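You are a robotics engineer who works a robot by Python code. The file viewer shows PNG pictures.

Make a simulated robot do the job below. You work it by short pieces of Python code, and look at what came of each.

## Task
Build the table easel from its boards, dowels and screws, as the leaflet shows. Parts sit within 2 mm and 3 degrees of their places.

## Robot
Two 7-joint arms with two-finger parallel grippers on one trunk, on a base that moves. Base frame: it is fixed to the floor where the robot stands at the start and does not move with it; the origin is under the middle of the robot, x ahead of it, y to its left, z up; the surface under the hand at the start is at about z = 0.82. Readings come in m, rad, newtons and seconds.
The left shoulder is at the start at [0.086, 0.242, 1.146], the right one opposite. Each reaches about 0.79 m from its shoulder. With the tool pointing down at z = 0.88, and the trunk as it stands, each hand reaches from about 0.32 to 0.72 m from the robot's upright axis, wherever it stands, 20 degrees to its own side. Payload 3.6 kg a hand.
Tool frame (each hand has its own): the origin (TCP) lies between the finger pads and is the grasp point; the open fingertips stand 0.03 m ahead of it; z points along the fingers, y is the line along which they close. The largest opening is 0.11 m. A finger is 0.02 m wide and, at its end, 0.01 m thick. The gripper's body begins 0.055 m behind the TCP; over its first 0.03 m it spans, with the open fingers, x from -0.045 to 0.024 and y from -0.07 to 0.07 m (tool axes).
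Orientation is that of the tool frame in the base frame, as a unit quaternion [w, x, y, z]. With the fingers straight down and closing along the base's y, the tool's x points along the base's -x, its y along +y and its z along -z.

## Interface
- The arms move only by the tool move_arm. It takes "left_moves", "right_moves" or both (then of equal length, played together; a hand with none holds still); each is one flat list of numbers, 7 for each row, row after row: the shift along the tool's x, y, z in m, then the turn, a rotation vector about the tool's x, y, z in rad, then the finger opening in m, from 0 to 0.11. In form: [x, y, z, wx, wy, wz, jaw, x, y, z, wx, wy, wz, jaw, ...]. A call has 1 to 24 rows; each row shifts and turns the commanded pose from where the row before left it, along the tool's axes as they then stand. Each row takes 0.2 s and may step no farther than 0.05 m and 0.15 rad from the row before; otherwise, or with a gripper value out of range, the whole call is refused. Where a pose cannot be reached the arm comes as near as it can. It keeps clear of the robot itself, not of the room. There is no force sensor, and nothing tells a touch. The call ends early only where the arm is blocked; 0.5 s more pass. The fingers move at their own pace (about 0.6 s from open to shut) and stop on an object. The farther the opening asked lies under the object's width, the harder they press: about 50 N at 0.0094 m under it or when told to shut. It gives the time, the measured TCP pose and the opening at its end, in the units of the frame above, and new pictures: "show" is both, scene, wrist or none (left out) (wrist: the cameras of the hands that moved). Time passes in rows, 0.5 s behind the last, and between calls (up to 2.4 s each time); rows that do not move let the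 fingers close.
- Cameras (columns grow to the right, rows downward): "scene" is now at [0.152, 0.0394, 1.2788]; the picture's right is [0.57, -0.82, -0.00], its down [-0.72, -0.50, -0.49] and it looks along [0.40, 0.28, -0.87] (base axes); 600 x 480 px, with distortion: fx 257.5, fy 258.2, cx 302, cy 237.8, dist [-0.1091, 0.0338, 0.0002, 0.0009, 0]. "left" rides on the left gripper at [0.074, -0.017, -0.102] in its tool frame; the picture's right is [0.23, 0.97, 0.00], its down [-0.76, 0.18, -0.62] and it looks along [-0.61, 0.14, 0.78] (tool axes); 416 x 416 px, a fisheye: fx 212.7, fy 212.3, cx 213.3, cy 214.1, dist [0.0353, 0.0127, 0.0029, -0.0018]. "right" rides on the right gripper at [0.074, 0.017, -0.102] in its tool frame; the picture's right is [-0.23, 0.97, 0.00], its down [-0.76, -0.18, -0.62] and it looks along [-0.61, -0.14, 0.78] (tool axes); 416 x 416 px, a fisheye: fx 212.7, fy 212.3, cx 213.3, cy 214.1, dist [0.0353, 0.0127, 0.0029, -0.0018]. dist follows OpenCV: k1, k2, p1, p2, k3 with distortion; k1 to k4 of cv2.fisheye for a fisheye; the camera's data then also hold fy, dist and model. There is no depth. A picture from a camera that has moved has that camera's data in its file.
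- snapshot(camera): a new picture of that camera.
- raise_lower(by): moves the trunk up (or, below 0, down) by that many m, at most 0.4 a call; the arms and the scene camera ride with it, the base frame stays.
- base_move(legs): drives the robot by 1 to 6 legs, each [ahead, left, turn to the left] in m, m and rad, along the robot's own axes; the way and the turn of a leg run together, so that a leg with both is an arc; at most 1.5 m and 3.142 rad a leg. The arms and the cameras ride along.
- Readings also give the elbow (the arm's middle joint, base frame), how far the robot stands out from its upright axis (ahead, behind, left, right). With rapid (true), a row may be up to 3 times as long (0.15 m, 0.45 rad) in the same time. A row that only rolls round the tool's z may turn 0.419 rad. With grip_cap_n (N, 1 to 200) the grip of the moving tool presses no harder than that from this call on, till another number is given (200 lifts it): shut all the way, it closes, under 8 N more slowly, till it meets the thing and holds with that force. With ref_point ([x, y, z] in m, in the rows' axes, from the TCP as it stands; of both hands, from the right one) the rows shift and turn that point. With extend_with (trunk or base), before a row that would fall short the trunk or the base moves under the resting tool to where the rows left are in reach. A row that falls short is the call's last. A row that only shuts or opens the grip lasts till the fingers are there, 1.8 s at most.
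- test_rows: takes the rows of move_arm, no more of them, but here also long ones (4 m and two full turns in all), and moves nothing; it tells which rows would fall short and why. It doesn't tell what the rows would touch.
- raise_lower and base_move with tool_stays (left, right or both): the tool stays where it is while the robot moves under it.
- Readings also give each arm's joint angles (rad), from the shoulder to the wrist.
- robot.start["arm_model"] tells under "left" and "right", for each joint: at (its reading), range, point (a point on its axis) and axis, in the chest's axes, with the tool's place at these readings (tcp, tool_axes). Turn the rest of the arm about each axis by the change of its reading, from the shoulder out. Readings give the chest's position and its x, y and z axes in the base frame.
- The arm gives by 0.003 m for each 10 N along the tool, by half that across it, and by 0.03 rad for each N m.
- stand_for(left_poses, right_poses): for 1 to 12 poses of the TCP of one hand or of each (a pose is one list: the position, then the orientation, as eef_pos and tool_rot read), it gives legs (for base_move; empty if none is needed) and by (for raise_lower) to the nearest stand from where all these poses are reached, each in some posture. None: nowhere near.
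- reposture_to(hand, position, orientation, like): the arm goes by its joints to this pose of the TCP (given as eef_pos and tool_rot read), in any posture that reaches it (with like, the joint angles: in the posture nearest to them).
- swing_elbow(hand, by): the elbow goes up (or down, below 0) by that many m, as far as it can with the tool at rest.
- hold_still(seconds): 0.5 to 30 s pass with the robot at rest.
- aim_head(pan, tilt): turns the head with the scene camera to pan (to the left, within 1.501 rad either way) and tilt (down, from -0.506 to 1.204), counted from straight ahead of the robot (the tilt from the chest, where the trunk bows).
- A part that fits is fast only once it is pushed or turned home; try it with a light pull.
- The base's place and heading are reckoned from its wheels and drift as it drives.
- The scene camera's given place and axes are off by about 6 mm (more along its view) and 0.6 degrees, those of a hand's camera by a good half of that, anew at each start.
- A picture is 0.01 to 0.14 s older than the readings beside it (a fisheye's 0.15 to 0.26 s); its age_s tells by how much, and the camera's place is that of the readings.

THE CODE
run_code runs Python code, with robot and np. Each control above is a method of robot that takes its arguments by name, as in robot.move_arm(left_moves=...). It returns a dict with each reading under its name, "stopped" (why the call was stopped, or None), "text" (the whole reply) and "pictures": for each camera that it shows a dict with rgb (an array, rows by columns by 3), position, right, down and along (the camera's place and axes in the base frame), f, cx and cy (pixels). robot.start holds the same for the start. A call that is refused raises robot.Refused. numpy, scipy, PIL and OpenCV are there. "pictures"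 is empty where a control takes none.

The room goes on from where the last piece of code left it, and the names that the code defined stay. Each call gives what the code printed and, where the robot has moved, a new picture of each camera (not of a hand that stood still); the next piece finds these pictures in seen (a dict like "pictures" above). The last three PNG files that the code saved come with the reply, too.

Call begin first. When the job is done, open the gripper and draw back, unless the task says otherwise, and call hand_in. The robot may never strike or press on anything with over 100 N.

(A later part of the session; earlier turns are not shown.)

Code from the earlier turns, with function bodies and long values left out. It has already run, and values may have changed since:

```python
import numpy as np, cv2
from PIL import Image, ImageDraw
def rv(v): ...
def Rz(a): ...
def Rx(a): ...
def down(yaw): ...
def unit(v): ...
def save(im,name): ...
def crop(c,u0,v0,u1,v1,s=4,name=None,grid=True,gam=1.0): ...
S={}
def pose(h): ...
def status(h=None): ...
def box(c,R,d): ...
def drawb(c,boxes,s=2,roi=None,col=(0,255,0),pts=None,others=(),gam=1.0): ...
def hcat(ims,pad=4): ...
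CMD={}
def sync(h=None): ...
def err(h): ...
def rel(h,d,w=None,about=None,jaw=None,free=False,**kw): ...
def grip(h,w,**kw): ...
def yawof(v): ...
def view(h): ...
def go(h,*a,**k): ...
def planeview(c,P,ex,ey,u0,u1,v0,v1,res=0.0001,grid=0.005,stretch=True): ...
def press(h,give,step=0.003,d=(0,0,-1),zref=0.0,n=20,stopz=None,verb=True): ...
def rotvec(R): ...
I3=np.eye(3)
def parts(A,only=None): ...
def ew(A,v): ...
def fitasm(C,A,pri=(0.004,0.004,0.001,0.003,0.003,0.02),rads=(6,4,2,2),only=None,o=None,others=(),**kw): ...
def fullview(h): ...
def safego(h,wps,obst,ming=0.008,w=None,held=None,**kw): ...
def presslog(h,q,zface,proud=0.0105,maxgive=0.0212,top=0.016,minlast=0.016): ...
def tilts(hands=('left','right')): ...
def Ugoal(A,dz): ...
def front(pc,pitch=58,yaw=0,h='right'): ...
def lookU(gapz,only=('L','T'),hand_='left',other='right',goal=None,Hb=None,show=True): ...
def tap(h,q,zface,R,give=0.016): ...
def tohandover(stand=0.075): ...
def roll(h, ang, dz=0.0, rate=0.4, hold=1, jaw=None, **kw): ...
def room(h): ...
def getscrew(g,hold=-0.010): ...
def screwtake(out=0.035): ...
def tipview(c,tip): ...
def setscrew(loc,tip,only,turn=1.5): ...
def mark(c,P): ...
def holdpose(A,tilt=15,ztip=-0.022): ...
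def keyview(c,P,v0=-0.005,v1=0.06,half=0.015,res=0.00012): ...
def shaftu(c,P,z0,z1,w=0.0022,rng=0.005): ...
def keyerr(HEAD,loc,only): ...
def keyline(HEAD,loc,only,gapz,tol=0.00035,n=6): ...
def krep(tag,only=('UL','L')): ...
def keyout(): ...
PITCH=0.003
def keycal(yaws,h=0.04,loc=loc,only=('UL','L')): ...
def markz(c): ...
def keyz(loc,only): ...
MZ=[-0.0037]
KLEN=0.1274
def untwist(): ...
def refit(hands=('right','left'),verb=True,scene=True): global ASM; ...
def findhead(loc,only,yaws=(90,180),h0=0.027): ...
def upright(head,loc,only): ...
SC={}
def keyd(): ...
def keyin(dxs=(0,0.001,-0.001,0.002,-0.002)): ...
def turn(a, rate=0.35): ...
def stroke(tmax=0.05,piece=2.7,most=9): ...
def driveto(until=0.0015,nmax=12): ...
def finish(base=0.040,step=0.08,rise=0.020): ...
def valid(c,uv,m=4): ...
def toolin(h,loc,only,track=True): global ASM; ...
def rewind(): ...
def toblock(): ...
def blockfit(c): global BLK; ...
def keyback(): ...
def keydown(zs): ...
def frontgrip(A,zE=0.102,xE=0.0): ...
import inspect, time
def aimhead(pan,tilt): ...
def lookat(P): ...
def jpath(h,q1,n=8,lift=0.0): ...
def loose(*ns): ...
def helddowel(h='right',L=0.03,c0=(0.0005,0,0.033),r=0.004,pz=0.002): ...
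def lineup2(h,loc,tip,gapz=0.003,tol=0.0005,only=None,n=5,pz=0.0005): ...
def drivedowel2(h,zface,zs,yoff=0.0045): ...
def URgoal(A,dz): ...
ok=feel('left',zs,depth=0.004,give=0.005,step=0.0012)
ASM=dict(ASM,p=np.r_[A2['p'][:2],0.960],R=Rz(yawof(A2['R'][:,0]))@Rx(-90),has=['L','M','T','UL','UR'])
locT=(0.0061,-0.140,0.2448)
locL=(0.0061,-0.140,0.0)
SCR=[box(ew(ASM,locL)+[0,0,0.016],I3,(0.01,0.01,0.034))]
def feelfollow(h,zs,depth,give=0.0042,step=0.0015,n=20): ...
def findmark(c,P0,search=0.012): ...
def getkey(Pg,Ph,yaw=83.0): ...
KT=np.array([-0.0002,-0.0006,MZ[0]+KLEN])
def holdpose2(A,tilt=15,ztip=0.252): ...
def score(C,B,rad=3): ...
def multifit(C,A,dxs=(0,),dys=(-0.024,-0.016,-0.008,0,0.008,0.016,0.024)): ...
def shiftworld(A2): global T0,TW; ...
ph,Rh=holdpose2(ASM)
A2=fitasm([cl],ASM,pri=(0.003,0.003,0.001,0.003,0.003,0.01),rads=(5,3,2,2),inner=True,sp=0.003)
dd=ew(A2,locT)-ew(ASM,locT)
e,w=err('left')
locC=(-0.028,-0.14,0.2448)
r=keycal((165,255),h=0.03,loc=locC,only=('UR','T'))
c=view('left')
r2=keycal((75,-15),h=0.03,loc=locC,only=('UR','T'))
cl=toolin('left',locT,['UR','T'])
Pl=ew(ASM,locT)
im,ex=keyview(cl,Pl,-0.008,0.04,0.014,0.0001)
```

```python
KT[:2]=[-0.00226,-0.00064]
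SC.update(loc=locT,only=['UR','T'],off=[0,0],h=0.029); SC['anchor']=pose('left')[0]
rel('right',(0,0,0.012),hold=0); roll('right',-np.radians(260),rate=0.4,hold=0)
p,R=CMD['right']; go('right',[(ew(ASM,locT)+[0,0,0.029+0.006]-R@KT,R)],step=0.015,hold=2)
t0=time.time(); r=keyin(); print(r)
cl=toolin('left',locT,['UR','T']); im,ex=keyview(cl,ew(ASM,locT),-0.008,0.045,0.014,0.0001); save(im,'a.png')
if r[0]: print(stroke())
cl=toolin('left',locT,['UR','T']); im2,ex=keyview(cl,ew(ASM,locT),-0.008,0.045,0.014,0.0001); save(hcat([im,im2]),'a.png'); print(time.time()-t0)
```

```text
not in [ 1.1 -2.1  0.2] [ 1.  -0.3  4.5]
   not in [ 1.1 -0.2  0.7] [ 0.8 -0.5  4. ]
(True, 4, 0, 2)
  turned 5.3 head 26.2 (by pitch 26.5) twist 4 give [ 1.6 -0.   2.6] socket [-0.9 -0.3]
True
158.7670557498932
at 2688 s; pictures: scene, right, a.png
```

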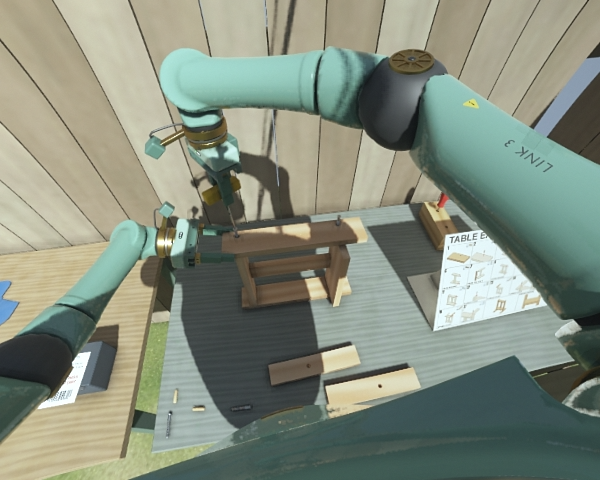

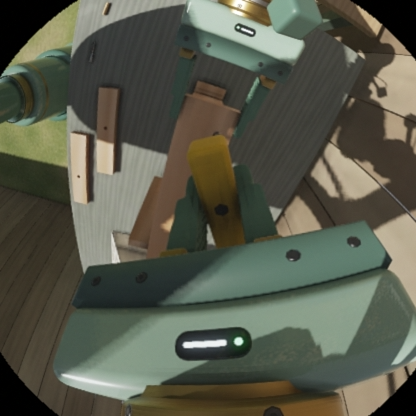

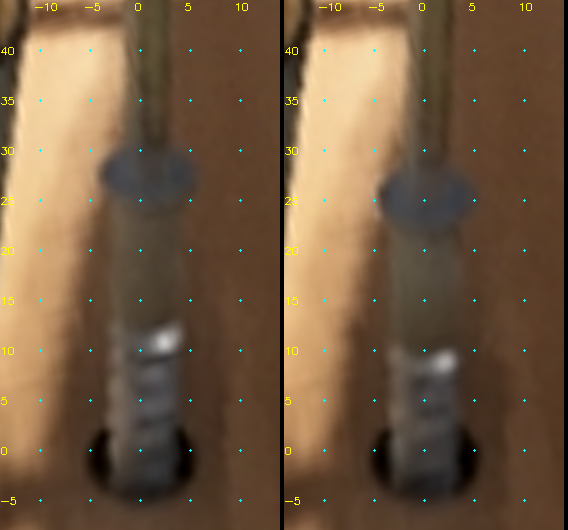

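```python
KT[0]=-0.0026
def lview(loc,only,v1=0.04):
    cl=toolin('left',loc,only); return keyview(cl,ew(ASM,loc),-0.008,v1,0.014,0.0001)[0]
t0=time.time(); print(driveto(nmax=4),KT*1e3,time.time()-t0)
save(lview(locT,['UR','T']),'a.png')
```

```text
not in [ 1.7 -1.7  0.5] [ 1.  -0.9  4.1]
(True, 2, 1.1, 1)  turned 4.2 head 23.4 (by pitch 24.3) twist 5 give [1.1 0.3 2.9] socket [-2.8 -1.5]
   not in [ 0.4 -1.5  0.4] [ 0.1 -1.2  3.7]
   not in [ 0.4 -0.3  0.6] [0.8 0.1 4.7]
(True, 4, 0, 2)  turned 5.3 head 21.7 (by pitch 21.5) twist 13 give [ 1.2 -1.9  4.6] socket [-1.8 -1.6]
(True, 2, 0, 0)  turned 5.3 head 17.8 (by pitch 19.0) twist 19 give [ 1.7 -1.8  3.7] socket [-2.3 -1.3]
(True, 4, 1.1, 0)  turned 4.2 head 17.9 (by pitch 16.6) twist 20 give [ 2.1 -1.9  4.5] socket [-2.8 -1.2]
True [ -2.6     -0.64   122.7279] 563.375848531723
at 2788 s; pictures: scene, right, a.png
```

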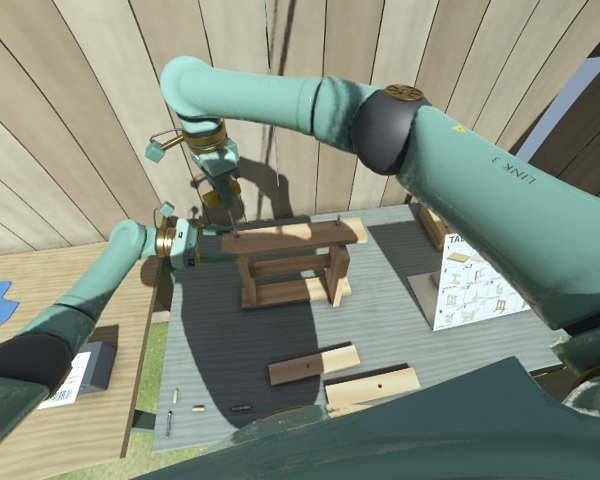

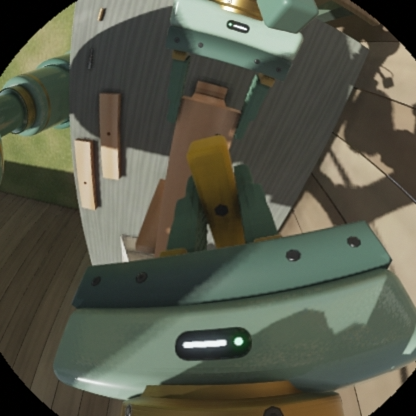

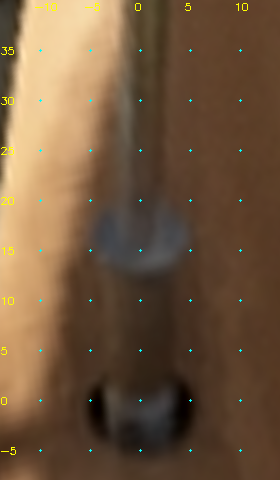

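```python
def turn(a,rate=0.35,hold=1):
    if np.hypot(KT[0],KT[1])>0.0012:
        p,R=CMD['right']; tp=p+R@KT; n=int(np.ceil(abs(a)/0.14)); go('right',[(tp-R@rv([0,0,a*(i+1)/n])@KT,R@rv([0,0,a*(i+1)/n])) for i in range(n)],rstep=0.145,hold=hold,test=False,free=False)
    else: roll('right',a,rate=rate,hold=hold)
def keyin(dxs=(0,-0.001,0.001,-0.002,0.002)):
    x0=KT[0]
    for k,dx in enumerate(dxs):
        KT[0]=x0+dx
        for i in range(5):
            d=keyd()
            if np.hypot(d[0],d[1])<0.0006 and abs(d[2]+0.002)<0.0015: break
            if i<4: rel('right',(d[0]*0.75,d[1]*0.75,0 if abs(d[2]+0.002)<0.0007 else d[2]+0.002),step=0.01,hold=1)
        p0=CMD['right'][0].copy(); R0=CMD['right'][1].copy(); rel('right',(0,0,d[2]-0.003),hold=1)
        d=keyd(); used=0; side=0
        while d[2]<0.0018 and used<1.05:
            if np.hypot(d[0],d[1])>0.0005 and side<2: rel('right',(d[0]*0.7,d[1]*0.7,0),hold=0); side+=1
            turn(0.36,rate=0.12,hold=0); used+=0.36; d=keyd()
            if d[2]<0.0018 and err('right')[0][2]<0.0015: rel('right',(0,0,-0.0012),hold=1); d=keyd()
        if d[2]>=0.0018:
            press('right',0.005,step=0.002,verb=False); return True,i,round(used,1),k
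        print('   not in',(d*1e3).round(1),(err('right')[0]*1e3).round(1)); rel('right',(0,0,0.002+p0[2]-CMD['right'][0][2]),hold=0); roll('right',-used,hold=0); rel('right',p0-CMD['right'][0],hold=0)
    KT[0]=x0; return False,i,used,k
KT[1]=-0.0008
t0=time.time(); print(driveto(nmax=4),KT*1e3,time.time()-t0)
save(lview(locT,['UR','T'],0.03),'a.png')
```

```text
(True, 4, 0, 0)  turned 5.3 head 14.0 (by pitch 14.5) twist 23 give [ 2.1 -2.   2.5] socket [-2.8 -1. ]
(True, 3, 1.1, 0)  turned 4.2 head 12.6 (by pitch 12.3) twist 31 give [ 2.9 -0.6  3.4] socket [-2.2 -1.4]
(True, 2, 0, 0)  turned 5.3 head 10.0 (by pitch 9.9) twist 34 give [ 3.6 -0.5  3.1] socket [-2.9 -1.2]
(True, 1, 0.7, 0)  turned 4.8 head 7.8 (by pitch 7.6) twist 29 give [ 2.6 -2.5  2.8] socket [-3.  -0.8]
True [ -2.6     -0.8    126.4762] 369.39084362983704
at 2863 s; pictures: scene, right, a.png
```

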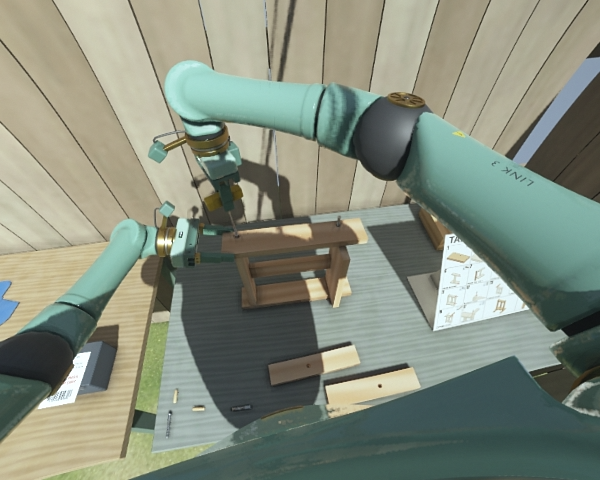

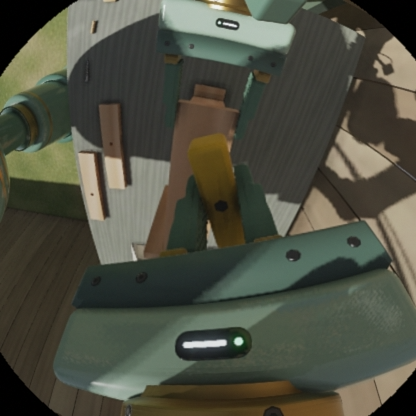

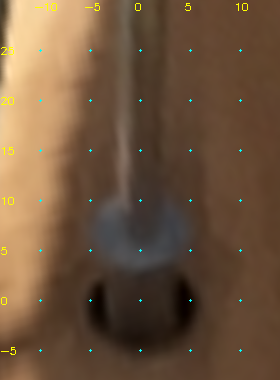

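```python
t0=time.time(); print(driveto(nmax=4),KT*1e3,SC['h'],time.time()-t0)
save(lview(locT,['UR','T'],0.02),'a.png'); print(err('left'),S['left_width'])
```

```text
not in [ 1.6 -1.9  0.5] [ 4.  -2.5  6.5]
(True, 1, 0, 1)  turned 4.9 head 4.7 (by pitch 5.3) twist 42 give [ 4.2 -2.7  4. ] socket [-1.4 -2.3]
(True, 4, 0.4, 0)  turned 4.2 head 4.1 (by pitch 3.1) twist 36 give [ 2.8 -3.6  0.9] socket [-3.2 -1.3]
   not in [ 1.2 -2.9 -0.2] [ 2.4 -0.3  6.7]
   not in [ 0.9 -3.9 -0.3] [1.9 0.8 7. ]
   not in [ 1.1 -1.3  0.1] [3.7 0.3 6.3]
   not in [ 1.7 -2.5 -0.5] [3.2 1.7 4.9]
   not in [ 0.6 -0.3 -0. ] [ 4.7 -1.6  6.2]
(False, 3, 1.08, 4)check
False [ -3.6     -0.8    126.3155] 0.003444012481614203 587.4673566818237
(array([-0.001 , -0.0012,  0.0007]), array([-0.0073,  0.0006, -0.0081])) 0.0676
at 2956 s; pictures: scene, right, a.png
```

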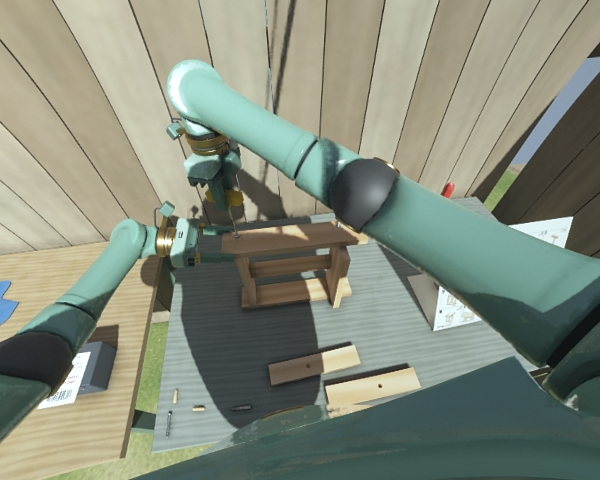

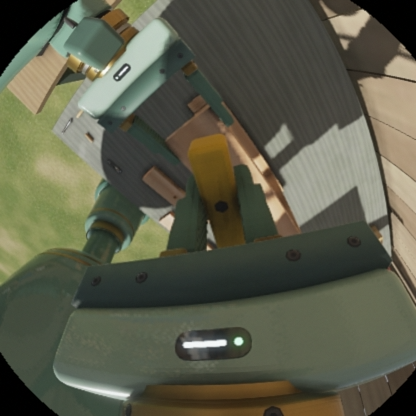

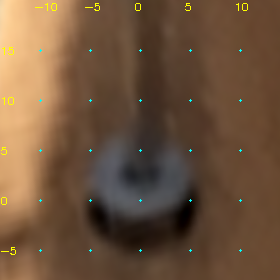

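```python
rel('right',(0,0,0.025),hold=2); print(err('right')); sync('right')
def keycal4(loc=locC,only=('UR','T'),h=0.03):
    y=(yawof(-CMD['right'][1][:,0])+100)%360-100
    if y>100:
        go('right',[(CMD['right'][0],down(165))],test=False,hold=0); r=keycal((255,165),h=h,loc=loc,only=only); im=np.array(Image.open('a.png')); r2=keycal((75,-15),h=h,loc=loc,only=only)
    else:
        r=keycal((-15,75),h=h,loc=loc,only=only); im=np.array(Image.open('a.png')); r2=keycal((165,255),h=h,loc=loc,only=only)
    save(hcat([im,np.array(Image.open('a.png'))]),'a.png'); print(r*1e3,r2*1e3); return (r+r2)/2
r=keycal4(); print(r*1e3, MZ, KT)
```

```text
(array([ 0.0036, -0.0015,  0.0024]), array([0.0025, 0.0033, 0.0068]))
255 -1.9000000000000423 [ 1.9 -2.1 29.1]
165 2.2999999999999323 [ 1.1  0.4 30.1]
75 -1.1000000000000472 [ 1.5 -0.2 27.9]
-15 -5.100000000000023 [ 2.5  0.9 30.2]
[-3.1566 -0.8379] [-3.0356  0.1472]
[-3.0961 -0.3454] [np.float64(-0.0010845147760496733)] [-0.0036 -0.0008  0.1263]
at 2972 s; pictures: scene, right, a.png
```

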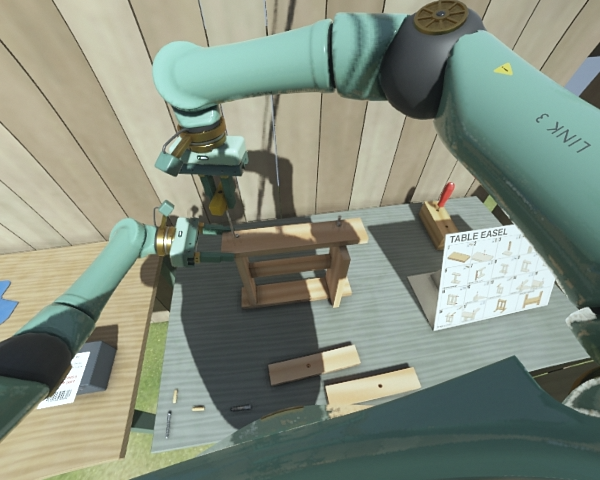

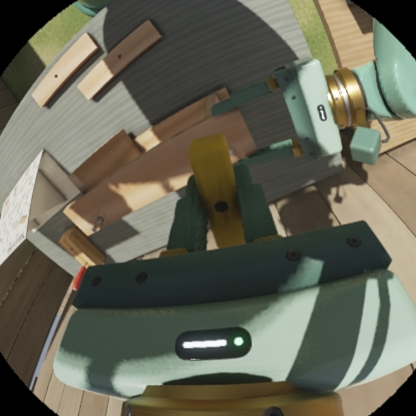

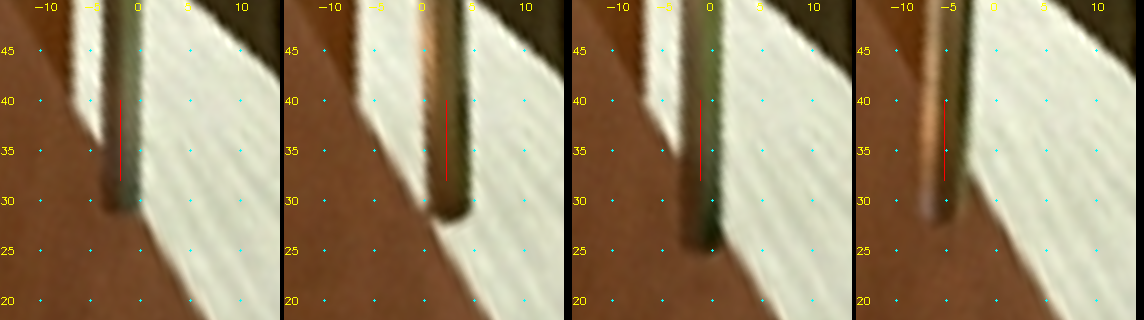

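```python
KT[:2]=[-0.0031,-0.00045]; SC['ymax']=200
def rewind():
    untwist()
    keyout(); n=int((-room('right')[1]-0.25)/(np.pi/3)); y=(yawof(-CMD['right'][1][:,0])+100)%360-100
    while y+n*60>SC.get('ymax',250): n-=1
    p,R=CMD['right']; tp=p+R@KT; roll('right',-n*np.pi/3,rate=0.4,hold=0); p,R=CMD['right']; rel('right',tp-p-R@KT,hold=1)
    e,w=err('right'); CMD['right']=(CMD['right'][0]+0.5*e,rv(0.3*w)@CMD['right'][1])
roll('right',-np.radians(205),rate=0.4,hold=0)
p,R=CMD['right']; go('right',[(ew(ASM,locT)+[0,0,SC['h']+0.005]-R@KT,R)],step=0.015,hold=2)
t0=time.time(); r=keyin(); print(r)
im=lview(locT,['UR','T'],0.02)
if r[0]: print(stroke(most=(SC['h']-0.001)/PITCH*6.283))
save(hcat([im,lview(locT,['UR','T'],0.02)]),'a.png'); print(time.time()-t0,SC['h'])
```

```text
(True, 3, 0.4, 0)
  turned 4.1 head 2.1 (by pitch 1.5) twist 38 give [-2.1  0.4  3.9] socket [-1.5 -1.8]
True
59.99067282676697 0.0017145776709072622
at 2988 s; pictures: scene, right, a.png
```

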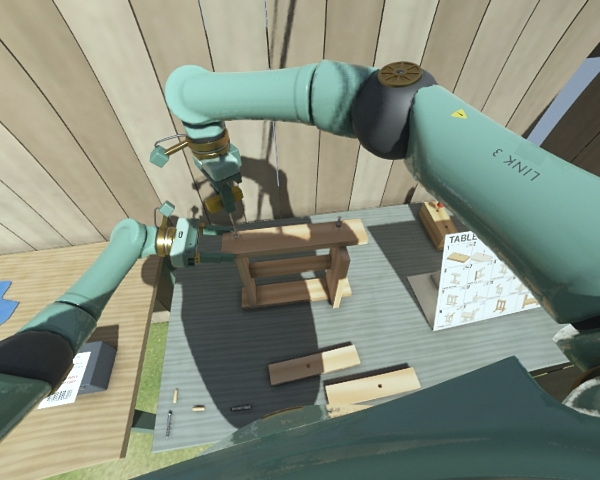

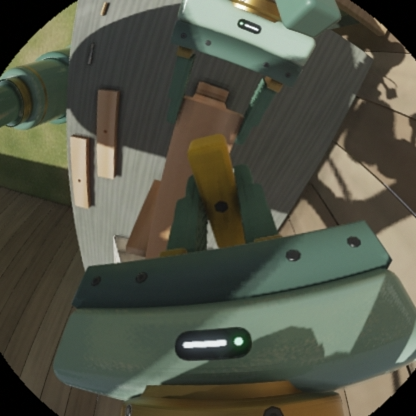

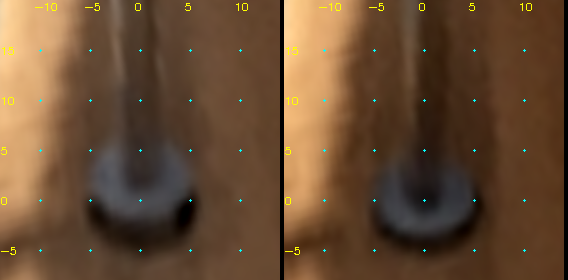

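```python
for k in range(2):
    rewind(); r=keyin(); print(r)
    if not r[0]: break
    done=finish(base=0.040,rise=0.022); print(done)
    if done: break
untwist(); keyout(); rel('right',(0,0,0.02),hold=1)
save(lview(locT,['UR','T'],0.02),'a.png'); print(SC['h'],err('left'),S['left_width'])
```

```text
(True, 3, 0.4, 0)
  twist 18 18 22 21 20 21 23 20 20 19 16 21 23 18 20 18 19 20 18 17 25 22 23 21 22 32 38 36 50 56 59 64 | turned 3.6 head -0.0 (by pitch -0.0) left [ -6.  -2. -37.]
True
-1.1986072527403859e-05 (array([-0.001 , -0.0009,  0.0004]), array([-0.0039,  0.0053, -0.0249])) 0.0677
at 3023 s; pictures: scene, right, a.png
```

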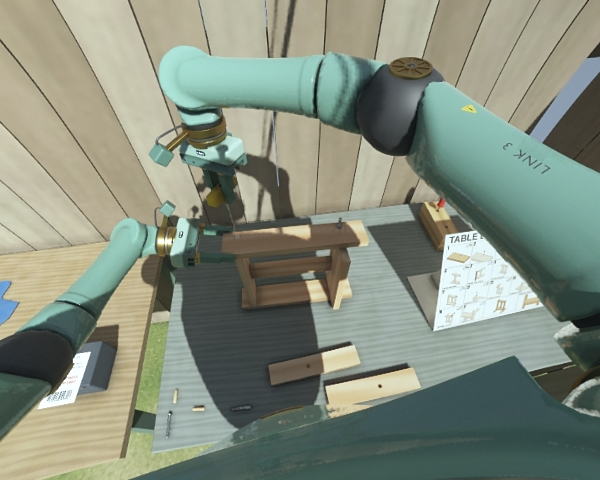

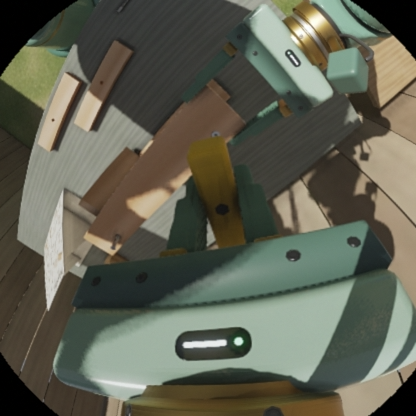

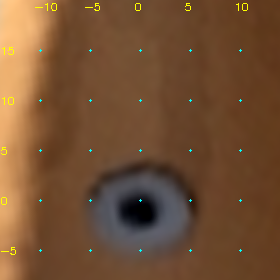

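```python
SC.pop('anchor',None); sync('right')
e,w=err('left'); rel('left',e*0.5,w=w*0.6,hold=2); print(err('left'))
cr=fullview('right'); cl=fullview('left')
A2=fitasm([cr,cl],ASM,pri=(0.004,0.004,0.001,0.003,0.003,0.03),rads=(8,5,3,2),inner=True,sp=0.003,only=['UR','T','L']); print(A2['p'],yawof(A2['R'][:,0]))
ASM=dict(ASM,p=np.r_[(ew(A2,(0,-0.14,0.12))-Rz(yawof(A2['R'][:,0]))@Rx(-90)@np.array([0,-0.14,0.12]))[:2],0.960],R=Rz(yawof(A2['R'][:,0]))@Rx(-90)); print(ASM['p'])
rel('right',(0,0,0.01),hold=0)
r=keycal4(); print(r*1e3)
c=view('right'); print(markz(c))
```

```text
(array([-0.0007, -0.0004,  0.0002]), array([-0.0014,  0.0018, -0.0077]))
  fit n 581/690 med 0.20 in 0.90 e [-3.8  1.1  0.7  5.1 -1.9 -9.2] sd [0.1 0.3 0.2 1.  1.4 0.8]
[0.5067 0.0988 0.9601] -1.9869409725527158
[0.5065 0.0981 0.96  ]
-15 -2.7000000000000375 [ 2.5  0.5 30.3]
75 -1.2000000000000466 [ 0.2 -1.1 26.9]
165 1.3999999999999377 [-0.2  0.6 28.8]
255 1.999999999999934 [-0.6 -1.9 29.8]
[-0.4622 -0.6976] [-0.8284 -2.1468]
[-0.6453 -1.4222]
(np.float64(-0.004099371657257989), 0.27501925826072693)
at 3035 s; pictures: scene, right, a.png
```

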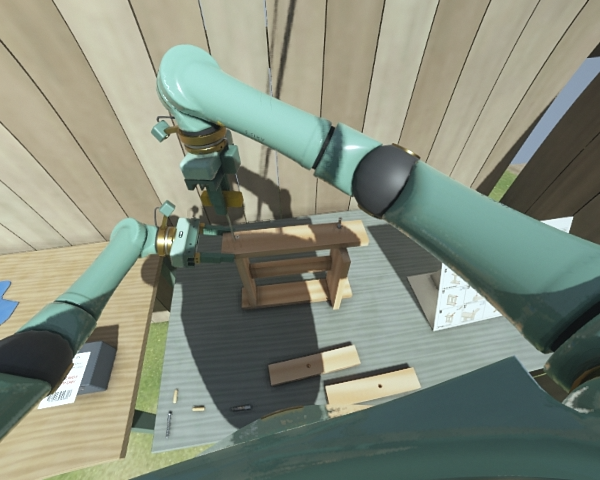

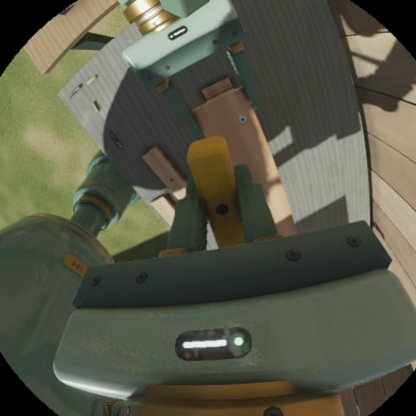

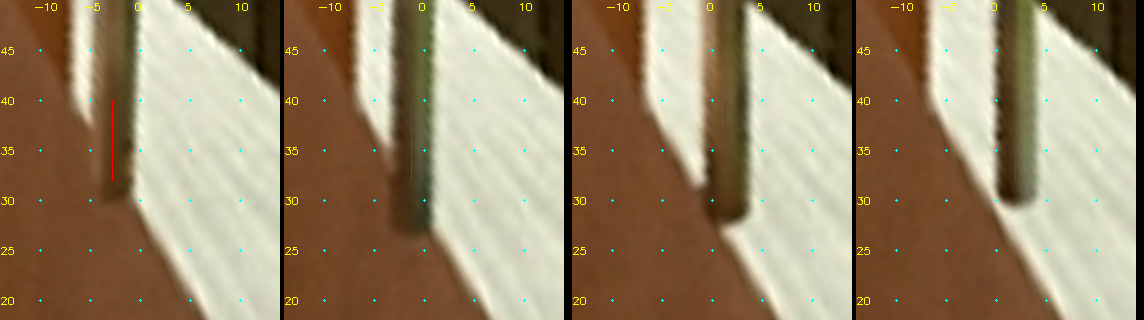

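```python
KT[:2]=[-0.00065,-0.0011]; MZ[0]=-0.004; KT[2]=MZ[0]+KLEN
SC.update(loc=locL,only=['UR','L'],off=[0,0],h=0.029,ymax=235)
SCR=[box(ew(ASM,locL)+[0,0,0.016],I3,(0.01,0.01,0.034))]
Pl=ew(ASM,locL); R=down(225)
safego('right',[((0.50,0.30,1.275),R),(Pl+[0,0,0.029+0.02]-R@KT,R)],parts(ASM)+SCR,held=[box((0,0,0.065),I3,(0.01,0.01,0.115))],step=0.035,hold=2); status('right'); print(room('right'))
cr=fullview('right'); A2=fitasm([cr],ASM,pri=(0.004,0.003,0.001,0.003,0.003,0.02),rads=(7,4,2,2),inner=True,sp=0.003,only=['UR','L'],o=Pl); print((ew(A2,locL)-Pl)*1e3)
save(drawb(cr,parts(A2),2,(0,0,416,416),gam=0.8),'b.png')
SC['anchor']=pose('left')[0]
t0=time.time(); r=keyin(); print(r)
if r[0]: print(stroke())
save(lview(locL,['UR','L'],0.045),'a.png'); print(time.time()-t0)
```

```text
path: parts 0.017 other hand 0.038 table 0.317 arm 0.191 ik 0.0001 [ 1.34  0.6  -1.06  1.55  2.34 -2.5  -1.99]
right p [0.5156 0.0984 1.2735] x [0.705 0.709 0.   ] z [ 0.  0. -1.] w 0.0213 q [ 1.37  0.61 -1.09  1.55  2.32 -2.46 -2.02] elb [ 0.3324 -0.107   1.3727]
t 3038.2 base [0.0043 0.2615 0.0901] chest [0.0113 0.2628 1.4195] stopped None
[5.76, -1.222]
  fit n 427/482 med 0.19 in 0.74 e [1.9 0.9 0.3 1.  1.9 0.1] sd [0.2 0.3 0.6 2.  2.  1.2]
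[1.9209 0.8845 0.2544]
   not in [-0.7  0.   0.5] [ 1.8 -2.   1.5]
(True, 2, 0.4, 1)
  turned 4.9 head 28.0 (by pitch 26.6) twist 15 give [ 0.3 -1.7  1.8] socket [-1.2 -1.4]
True
150.35494685173035
at 3060 s; pictures: scene, right, b.png, a.png
```

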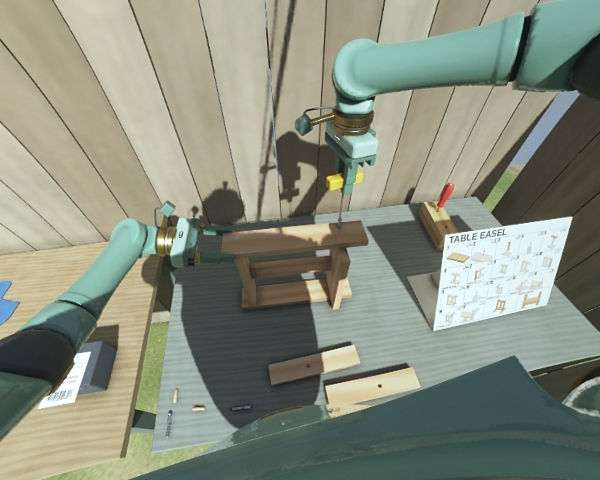

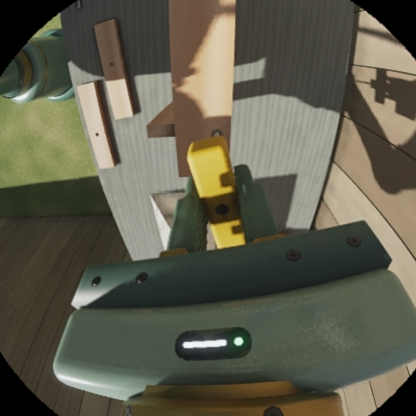

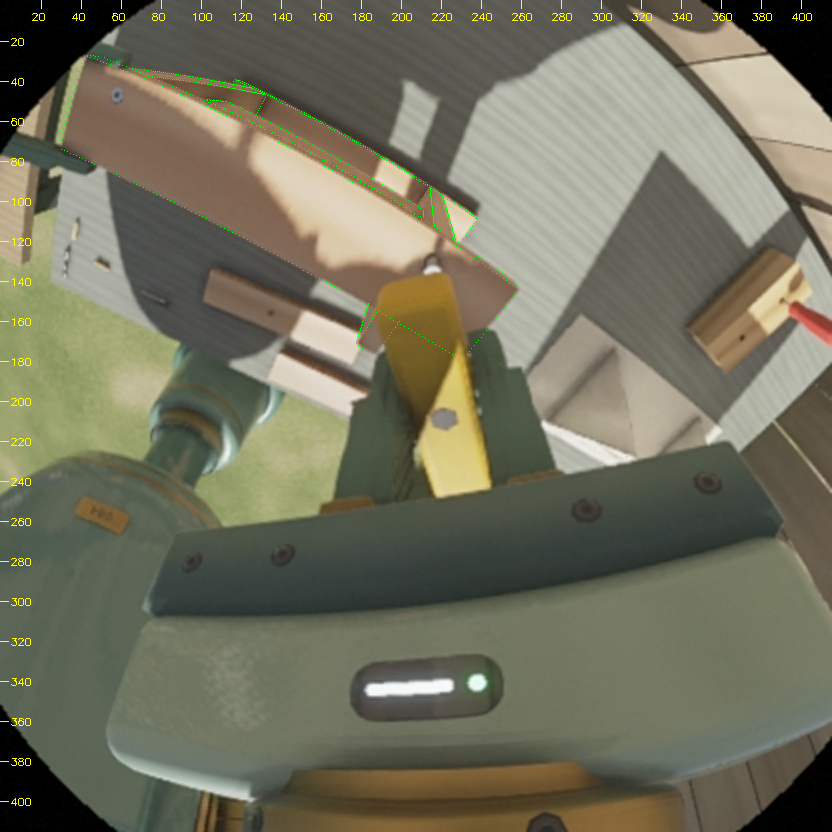

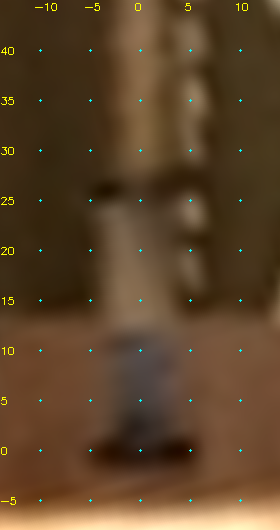

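```python
SC['h']=0.0266; KT[0]=-0.0011
t0=time.time(); print(driveto(nmax=5),KT*1e3,SC['h'],time.time()-t0)
save(lview(locL,['UR','L'],0.03),'a.png'); print(err('left'),S['left_width'])
```

```text
(True, 2, 0.4, 0)  turned 4.9 head 24.9 (by pitch 24.2) twist 16 give [ 0.9 -0.6  2.5] socket [-0.9 -0.9]
(True, 3, 0.4, 0)  turned 4.9 head 22.7 (by pitch 22.1) twist 20 give [ 1.2 -0.1  3.7] socket [-1.  -0.7]
(True, 4, 0.4, 0)  turned 4.9 head 20.3 (by pitch 19.9) twist 22 give [ 0.2 -0.2  4.9] socket [-0.5 -0.5]
   not in [-1.3 -1.8 -1.8] [-0.3  2.1  2.7]
   not in [-0.9 -2.2 -1. ] [2.  1.8 4.3]
(True, 4, 0.4, 2)  turned 4.9 head 17.9 (by pitch 17.7) twist 15 give [0.7 1.7 4. ] socket [-1.  -0.7]
(True, 3, 0.4, 0)  turned 4.9 head 15.3 (by pitch 15.4) twist 29 give [0.2 1.  3.3] socket [6.4 1.8]
True [ -0.1     -1.1    123.2432] 0.015381346270830501 632.2766389846802
(array([-0.0005, -0.0001,  0.0005]), array([-0.002 , -0.0021, -0.0082])) 0.0677
at 3161 s; pictures: scene, right, a.png
```

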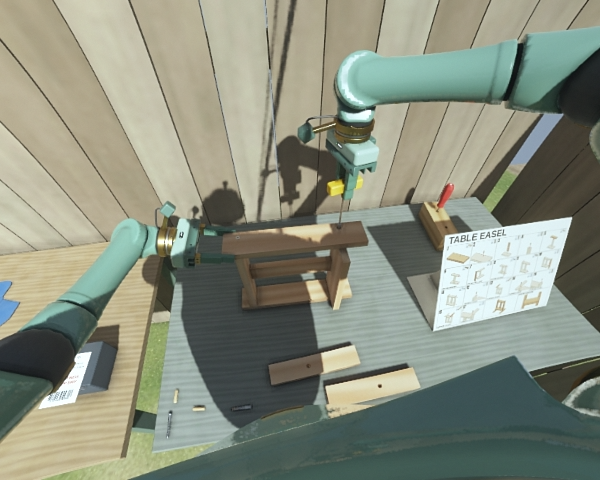

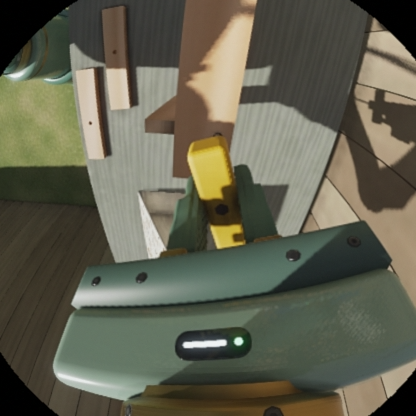

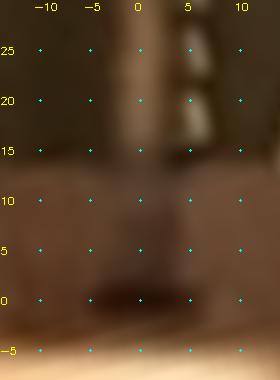

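```python
print(ASM['p'],yawof(ASM['R'][:,0]),SC['dev']*1e3)
rewind(); KT[0]=-0.0008
cr=fullview('right'); Pl=ew(ASM,locL)
A2=fitasm([cr],ASM,pri=(0.004,0.003,0.001,0.003,0.003,0.02),rads=(7,4,2,2),inner=True,sp=0.003,only=['UR','L'],o=Pl); print((ew(A2,locL)-Pl)*1e3)
save(drawb(cr,parts(A2),3,(40,20,320,260),gam=0.8),'b.png')
```

```text
[0.5077 0.0981 0.96  ] -1.7341692731695166 [-0.1805 -0.5348  1.1518]
  fit n 355/467 med 0.14 in 0.91 e [-0.5  1.   0.7  1.5  2.9 -3.6] sd [0.2 0.3 0.5 2.  1.9 1.1]
[-0.4965  1.0191  0.7132]
at 3167 s; pictures: scene, right, b.png
```

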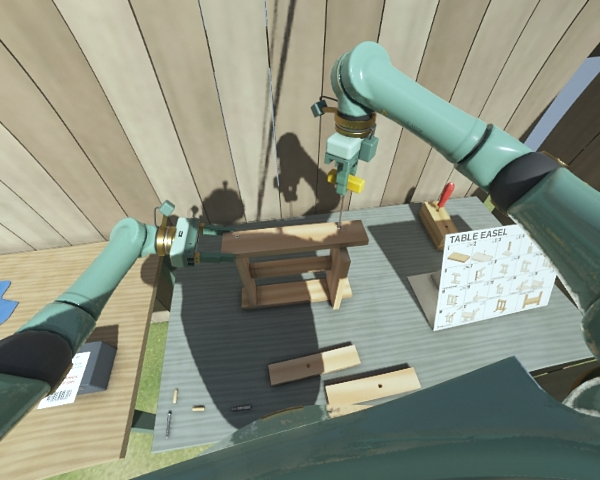

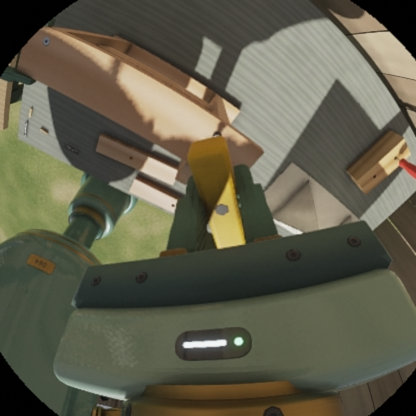

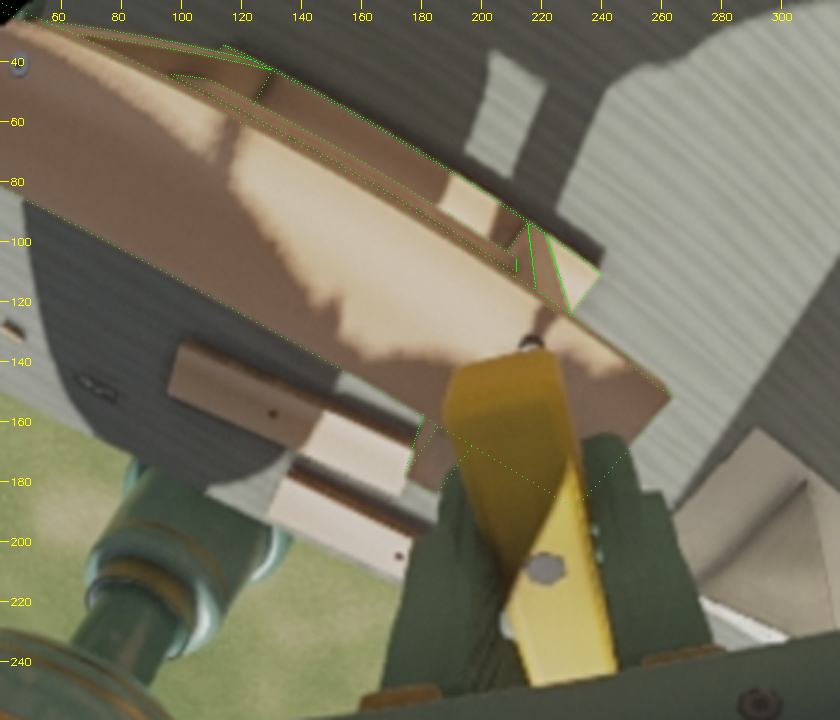

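```python
t0=time.time(); r=keyin(); print(r)
if r[0]:
    print(stroke()); print(driveto(nmax=4),KT*1e3,SC['h'],time.time()-t0)
save(lview(locL,['UR','L'],0.02),'a.png'); print(err('left'),S['left_width'])
```

```text
not in [-0.9 -1.9 -0.7] [0.  1.1 4.5]
   not in [-0.5 -1.4 -0.3] [0.5 1.8 3. ]
(True, 2, 0.4, 2)
  turned 4.9 head 13.4 (by pitch 13.0) twist 25 give [-0.5  0.7  3.4] socket [1.3 1.1]
True
(True, 2, 0.4, 0)  turned 4.9 head 10.9 (by pitch 10.8) twist 25 give [-1.1  1.7  3. ] socket [-0.5 -0.1]
(True, 2, 0, 0)  turned 5.3 head 8.2 (by pitch 8.3) twist 33 give [-2.1  1.2  4.1] socket [-0.4 -0.1]
(True, 0, 1.1, 0)  turned 4.2 head 6.3 (by pitch 6.2) twist 33 give [-1.1  0.4  4.1] socket [-0.4  0.3]
(True, 3, 0.4, 0)  turned 4.9 head 2.9 (by pitch 3.9) twist 37 give [-0.9  1.1  1.8] socket [-0.2  0.2]
True [  0.2     -1.1    123.3313] 0.003551220745306165 513.8898708820343
(array([-0.0005, -0.0001,  0.0006]), array([ 0.0016, -0.0044, -0.0105])) 0.0676
at 3247 s; pictures: scene, right, a.png
```

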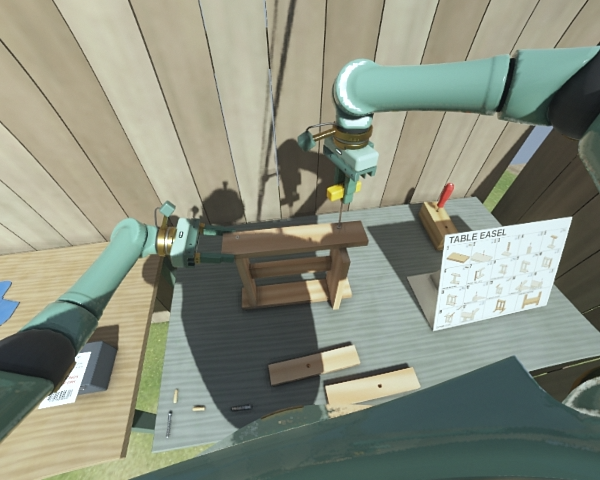

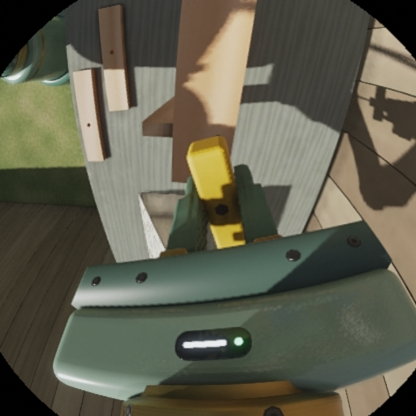

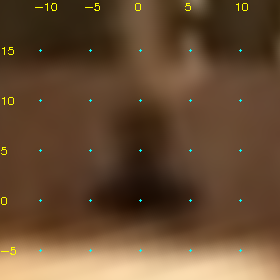

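```python
KT[:2]=[0.0,-0.0006]
ok=driveto(nmax=1); print(ok,SC['h'])
if ok:
  for k in range(2):
    rewind(); r=keyin(); print(r)
    if not r[0]: break
    done=finish(base=0.040,rise=0.022); print(done)
    if done: break
  untwist(); keyout(); rel('right',(0,0,0.02),hold=1)
print(SC['h'],err('left'),S['left_width'])
```

```text
(True, 2, 0, 0)Traceback (most recent call last):
  File "code326", line 2, in <module>
    ok=driveto(nmax=1); print(ok,SC['h'])
RuntimeError: fit far off [-8.6 -0.9  1.4]
at 3260 s; pictures: scene, right
```

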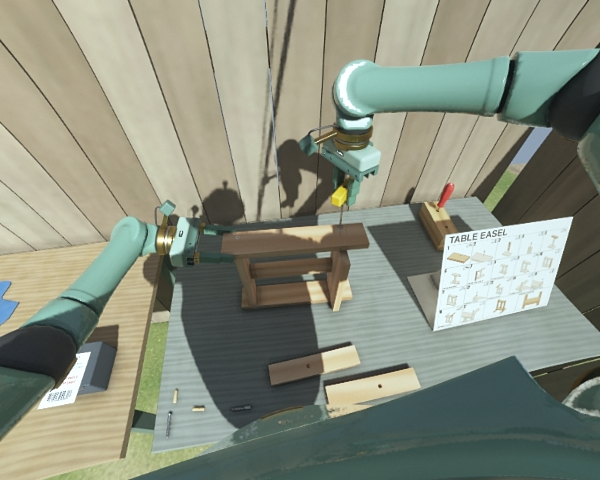

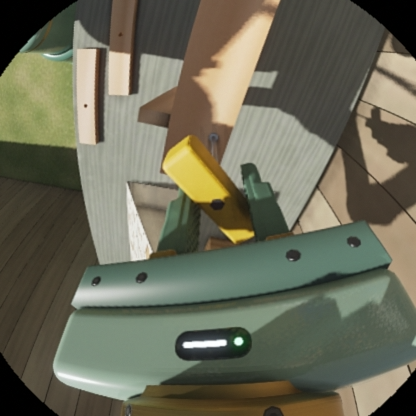

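```python
print(S['right_width'],err('right'),err('left'),S['left_width'])
c=view('right'); save(crop(c,140,100,290,260,5,gam=0.8),'a.png')
log=[]
for i in range(8):
    roll('right',-0.1,rate=0.1,hold=1); e,w=err('right'); log.append('%.1f/%.0f'%(S['right_width']*1e3,w[2]*1e3))
    if S['right_width']<0.0222 and w[2]<0.012: break
print(log,err('right'),err('left'))
c=view('right'); save(crop(c,140,100,290,260,5,gam=0.8),'b.png')
```

```text
0.0313 (array([-0.0005, -0.0019,  0.0035]), array([-0.0193,  0.0121,  0.1056])) (array([-0.0003, -0.0003,  0.0007]), array([-0.0004, -0.0056, -0.0383])) 0.0677
['29.3/58', '26.8/54', '24.3/44', '22.3/29', '21.4/7'] (array([-0.0019, -0.0012,  0.0032]), array([-0.0041,  0.0099,  0.0072])) (array([-0.0015, -0.0005,  0.0006]), array([ 0.0007,  0.0036, -0.0237]))
at 3264 s; pictures: scene, right, left, a.png, b.png
```

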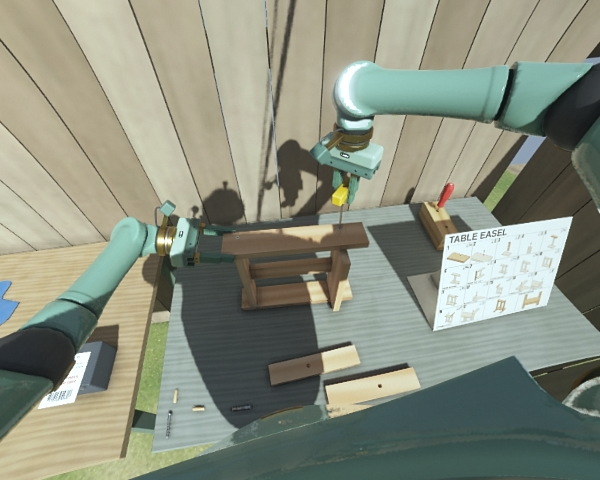

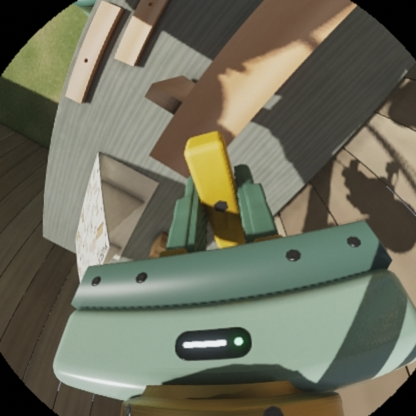

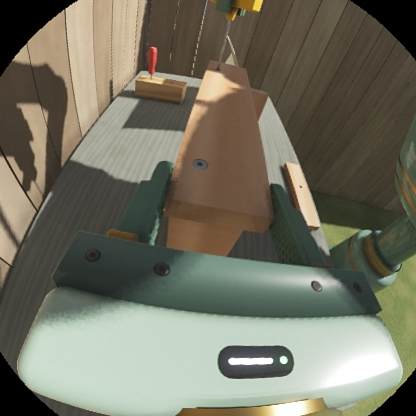

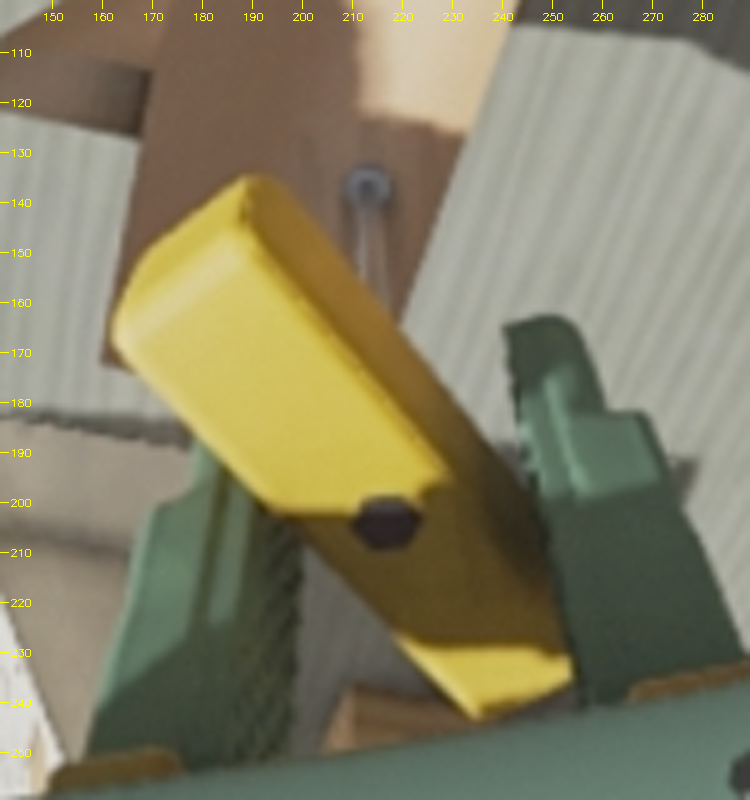

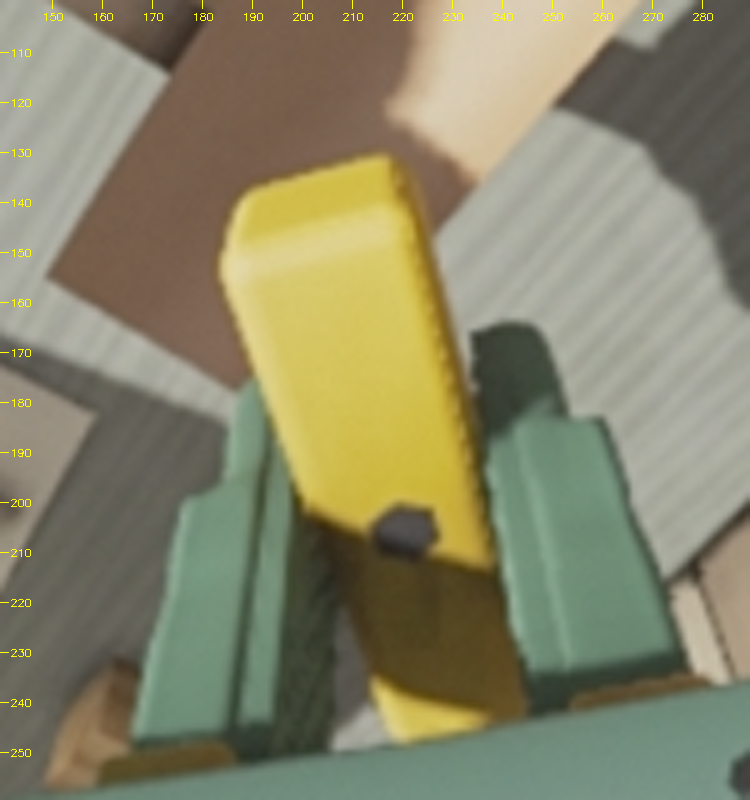

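```python
rel('right',(0,0,0.012),step=0.006,hold=1); SC.pop('anchor',None); sync('right')
e,w=err('left'); rel('left',e*0.5,w=w*0.6,hold=2)
rel('right',(-0.035,0.0,0.0),hold=0); go('right',[(CMD['right'][0],down(90))],hold=2)
cr=fullview('right'); cl=fullview('left')
A2=multifit([cr,cl],ASM,dxs=(0,-0.006),dys=(0,))
A2=fitasm([cr,cl],A2,pri=(0.002,0.002,0.001,0.003,0.003,0.01),rads=(3,2,2),inner=True,sp=0.003); print(A2['p'],yawof(A2['R'][:,0]))
def setasm(A2,R0,z,at=(0,-0.14,0.12)):
    global ASM
    R=Rz(np.degrees(rotvec(A2['R']@R0.T)[2]))@R0; ASM=dict(ASM,p=np.r_[(ew(A2,at)-R@np.array(at))[:2],z],R=R); print(' ASM',ASM['p'],'yaw %.2f'%np.degrees(rotvec(A2['R']@R0.T)[2]))
setasm(A2,Rx(-90),0.960)
cr=toolin('right',locL,['UR','L']); Pl=ew(ASM,locL); print(cr['position']-Pl)
ex=unit(np.cross(Pl-cr['position'],[0,0,1])); ey=np.cross([0,0,1],ex)
save(hcat([planeview(cr,Pl,ex,ey,-0.012,0.012,-0.012,0.012,0.00006),planeview(cr,Pl,ex,(0,0,1),-0.012,0.012,-0.012,0.012,0.00006)]),'a.png')
print(markz(view('right')))
```

```text
multifit 0.87(-5,-2) 0.87(-5,-2)
  fit n 546/570 med 0.13 in 0.92 e [-0.4  0.1 -0.   0.6  3.4  0.1] sd [0.2 0.1 0.1 0.7 1.4 0.7]
[0.5029 0.0967 0.9602] -2.6708610463656863
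 ASM [0.5037 0.0964 0.96  ] yaw -2.67
[-0.0451 -0.0743  0.2359]
(np.float64(-0.00048495861761400916), 0.34362709522247314)
at 3270 s; pictures: scene, right, a.png
```

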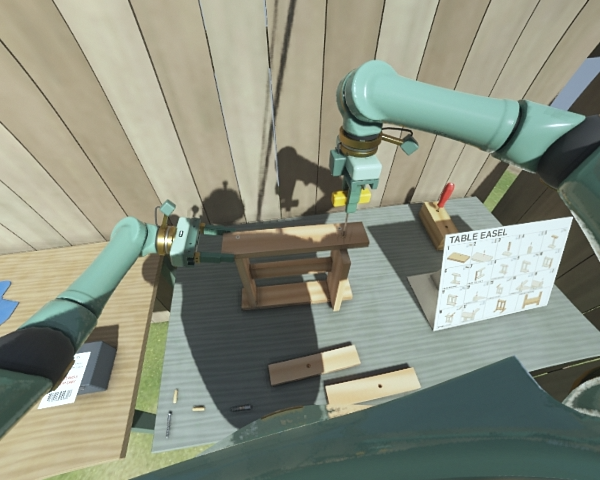

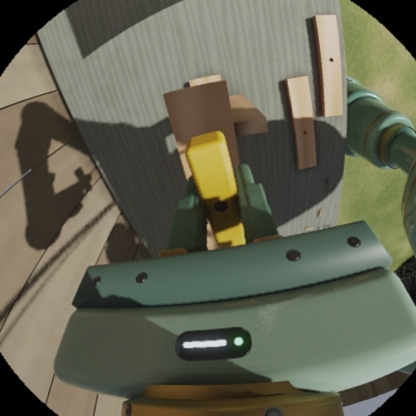

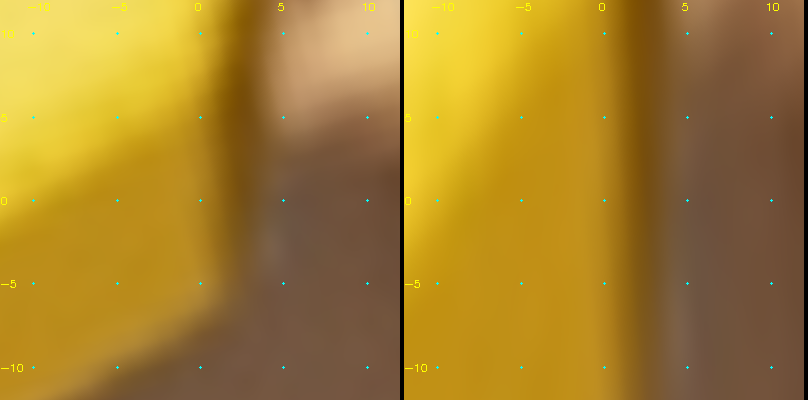

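```python
safego('right',[((0.47,0.05,1.29),down(80)),((0.44,-0.08,1.32),down(60))],parts(ASM),step=0.035)
grip('left',0.096); sync('left'); p,R=CMD['left']
rel('left',-R[:,2]*0.02+[0,0,0.045],step=0.02,free=True)
ph,Rh=holdpose2(ASM,tilt=20,ztip=0.012); ph=ph+[0.008,0,0.035]
safego('left',[(ph+[0,0.15,0.01],Rh),(ph,Rh)],parts(ASM),ming=0.008,hold=2)
cl=toolin('left',locL,['UR','L']); Pl=ew(ASM,locL); print(cl['position']-Pl)
ex=unit(np.cross(Pl-cl['position'],[0,0,1])); ey=np.cross([0,0,1],ex)
save(hcat([planeview(cl,Pl,ex,ey,-0.012,0.012,-0.012,0.012,0.00006),planeview(cl,Pl,ex,(0,0,1),-0.012,0.012,-0.012,0.012,0.00006)]),'a.png')
```

```text
path: parts 0.116 other hand 0.277 table 0.396 arm 0.280 ik 0.0000 [ 1.78  1.22 -1.51  1.84  2.49 -2.23  0.47]
  path: parts 0.013 other hand 0.229 table 0.293 arm 0.051 ik 0.0000 [ 0.92 -0.14 -0.89  0.75  2.13 -1.22  2.04]
[0.0204 0.106  0.1388]
at 3276 s; pictures: scene, right, left, a.png
```

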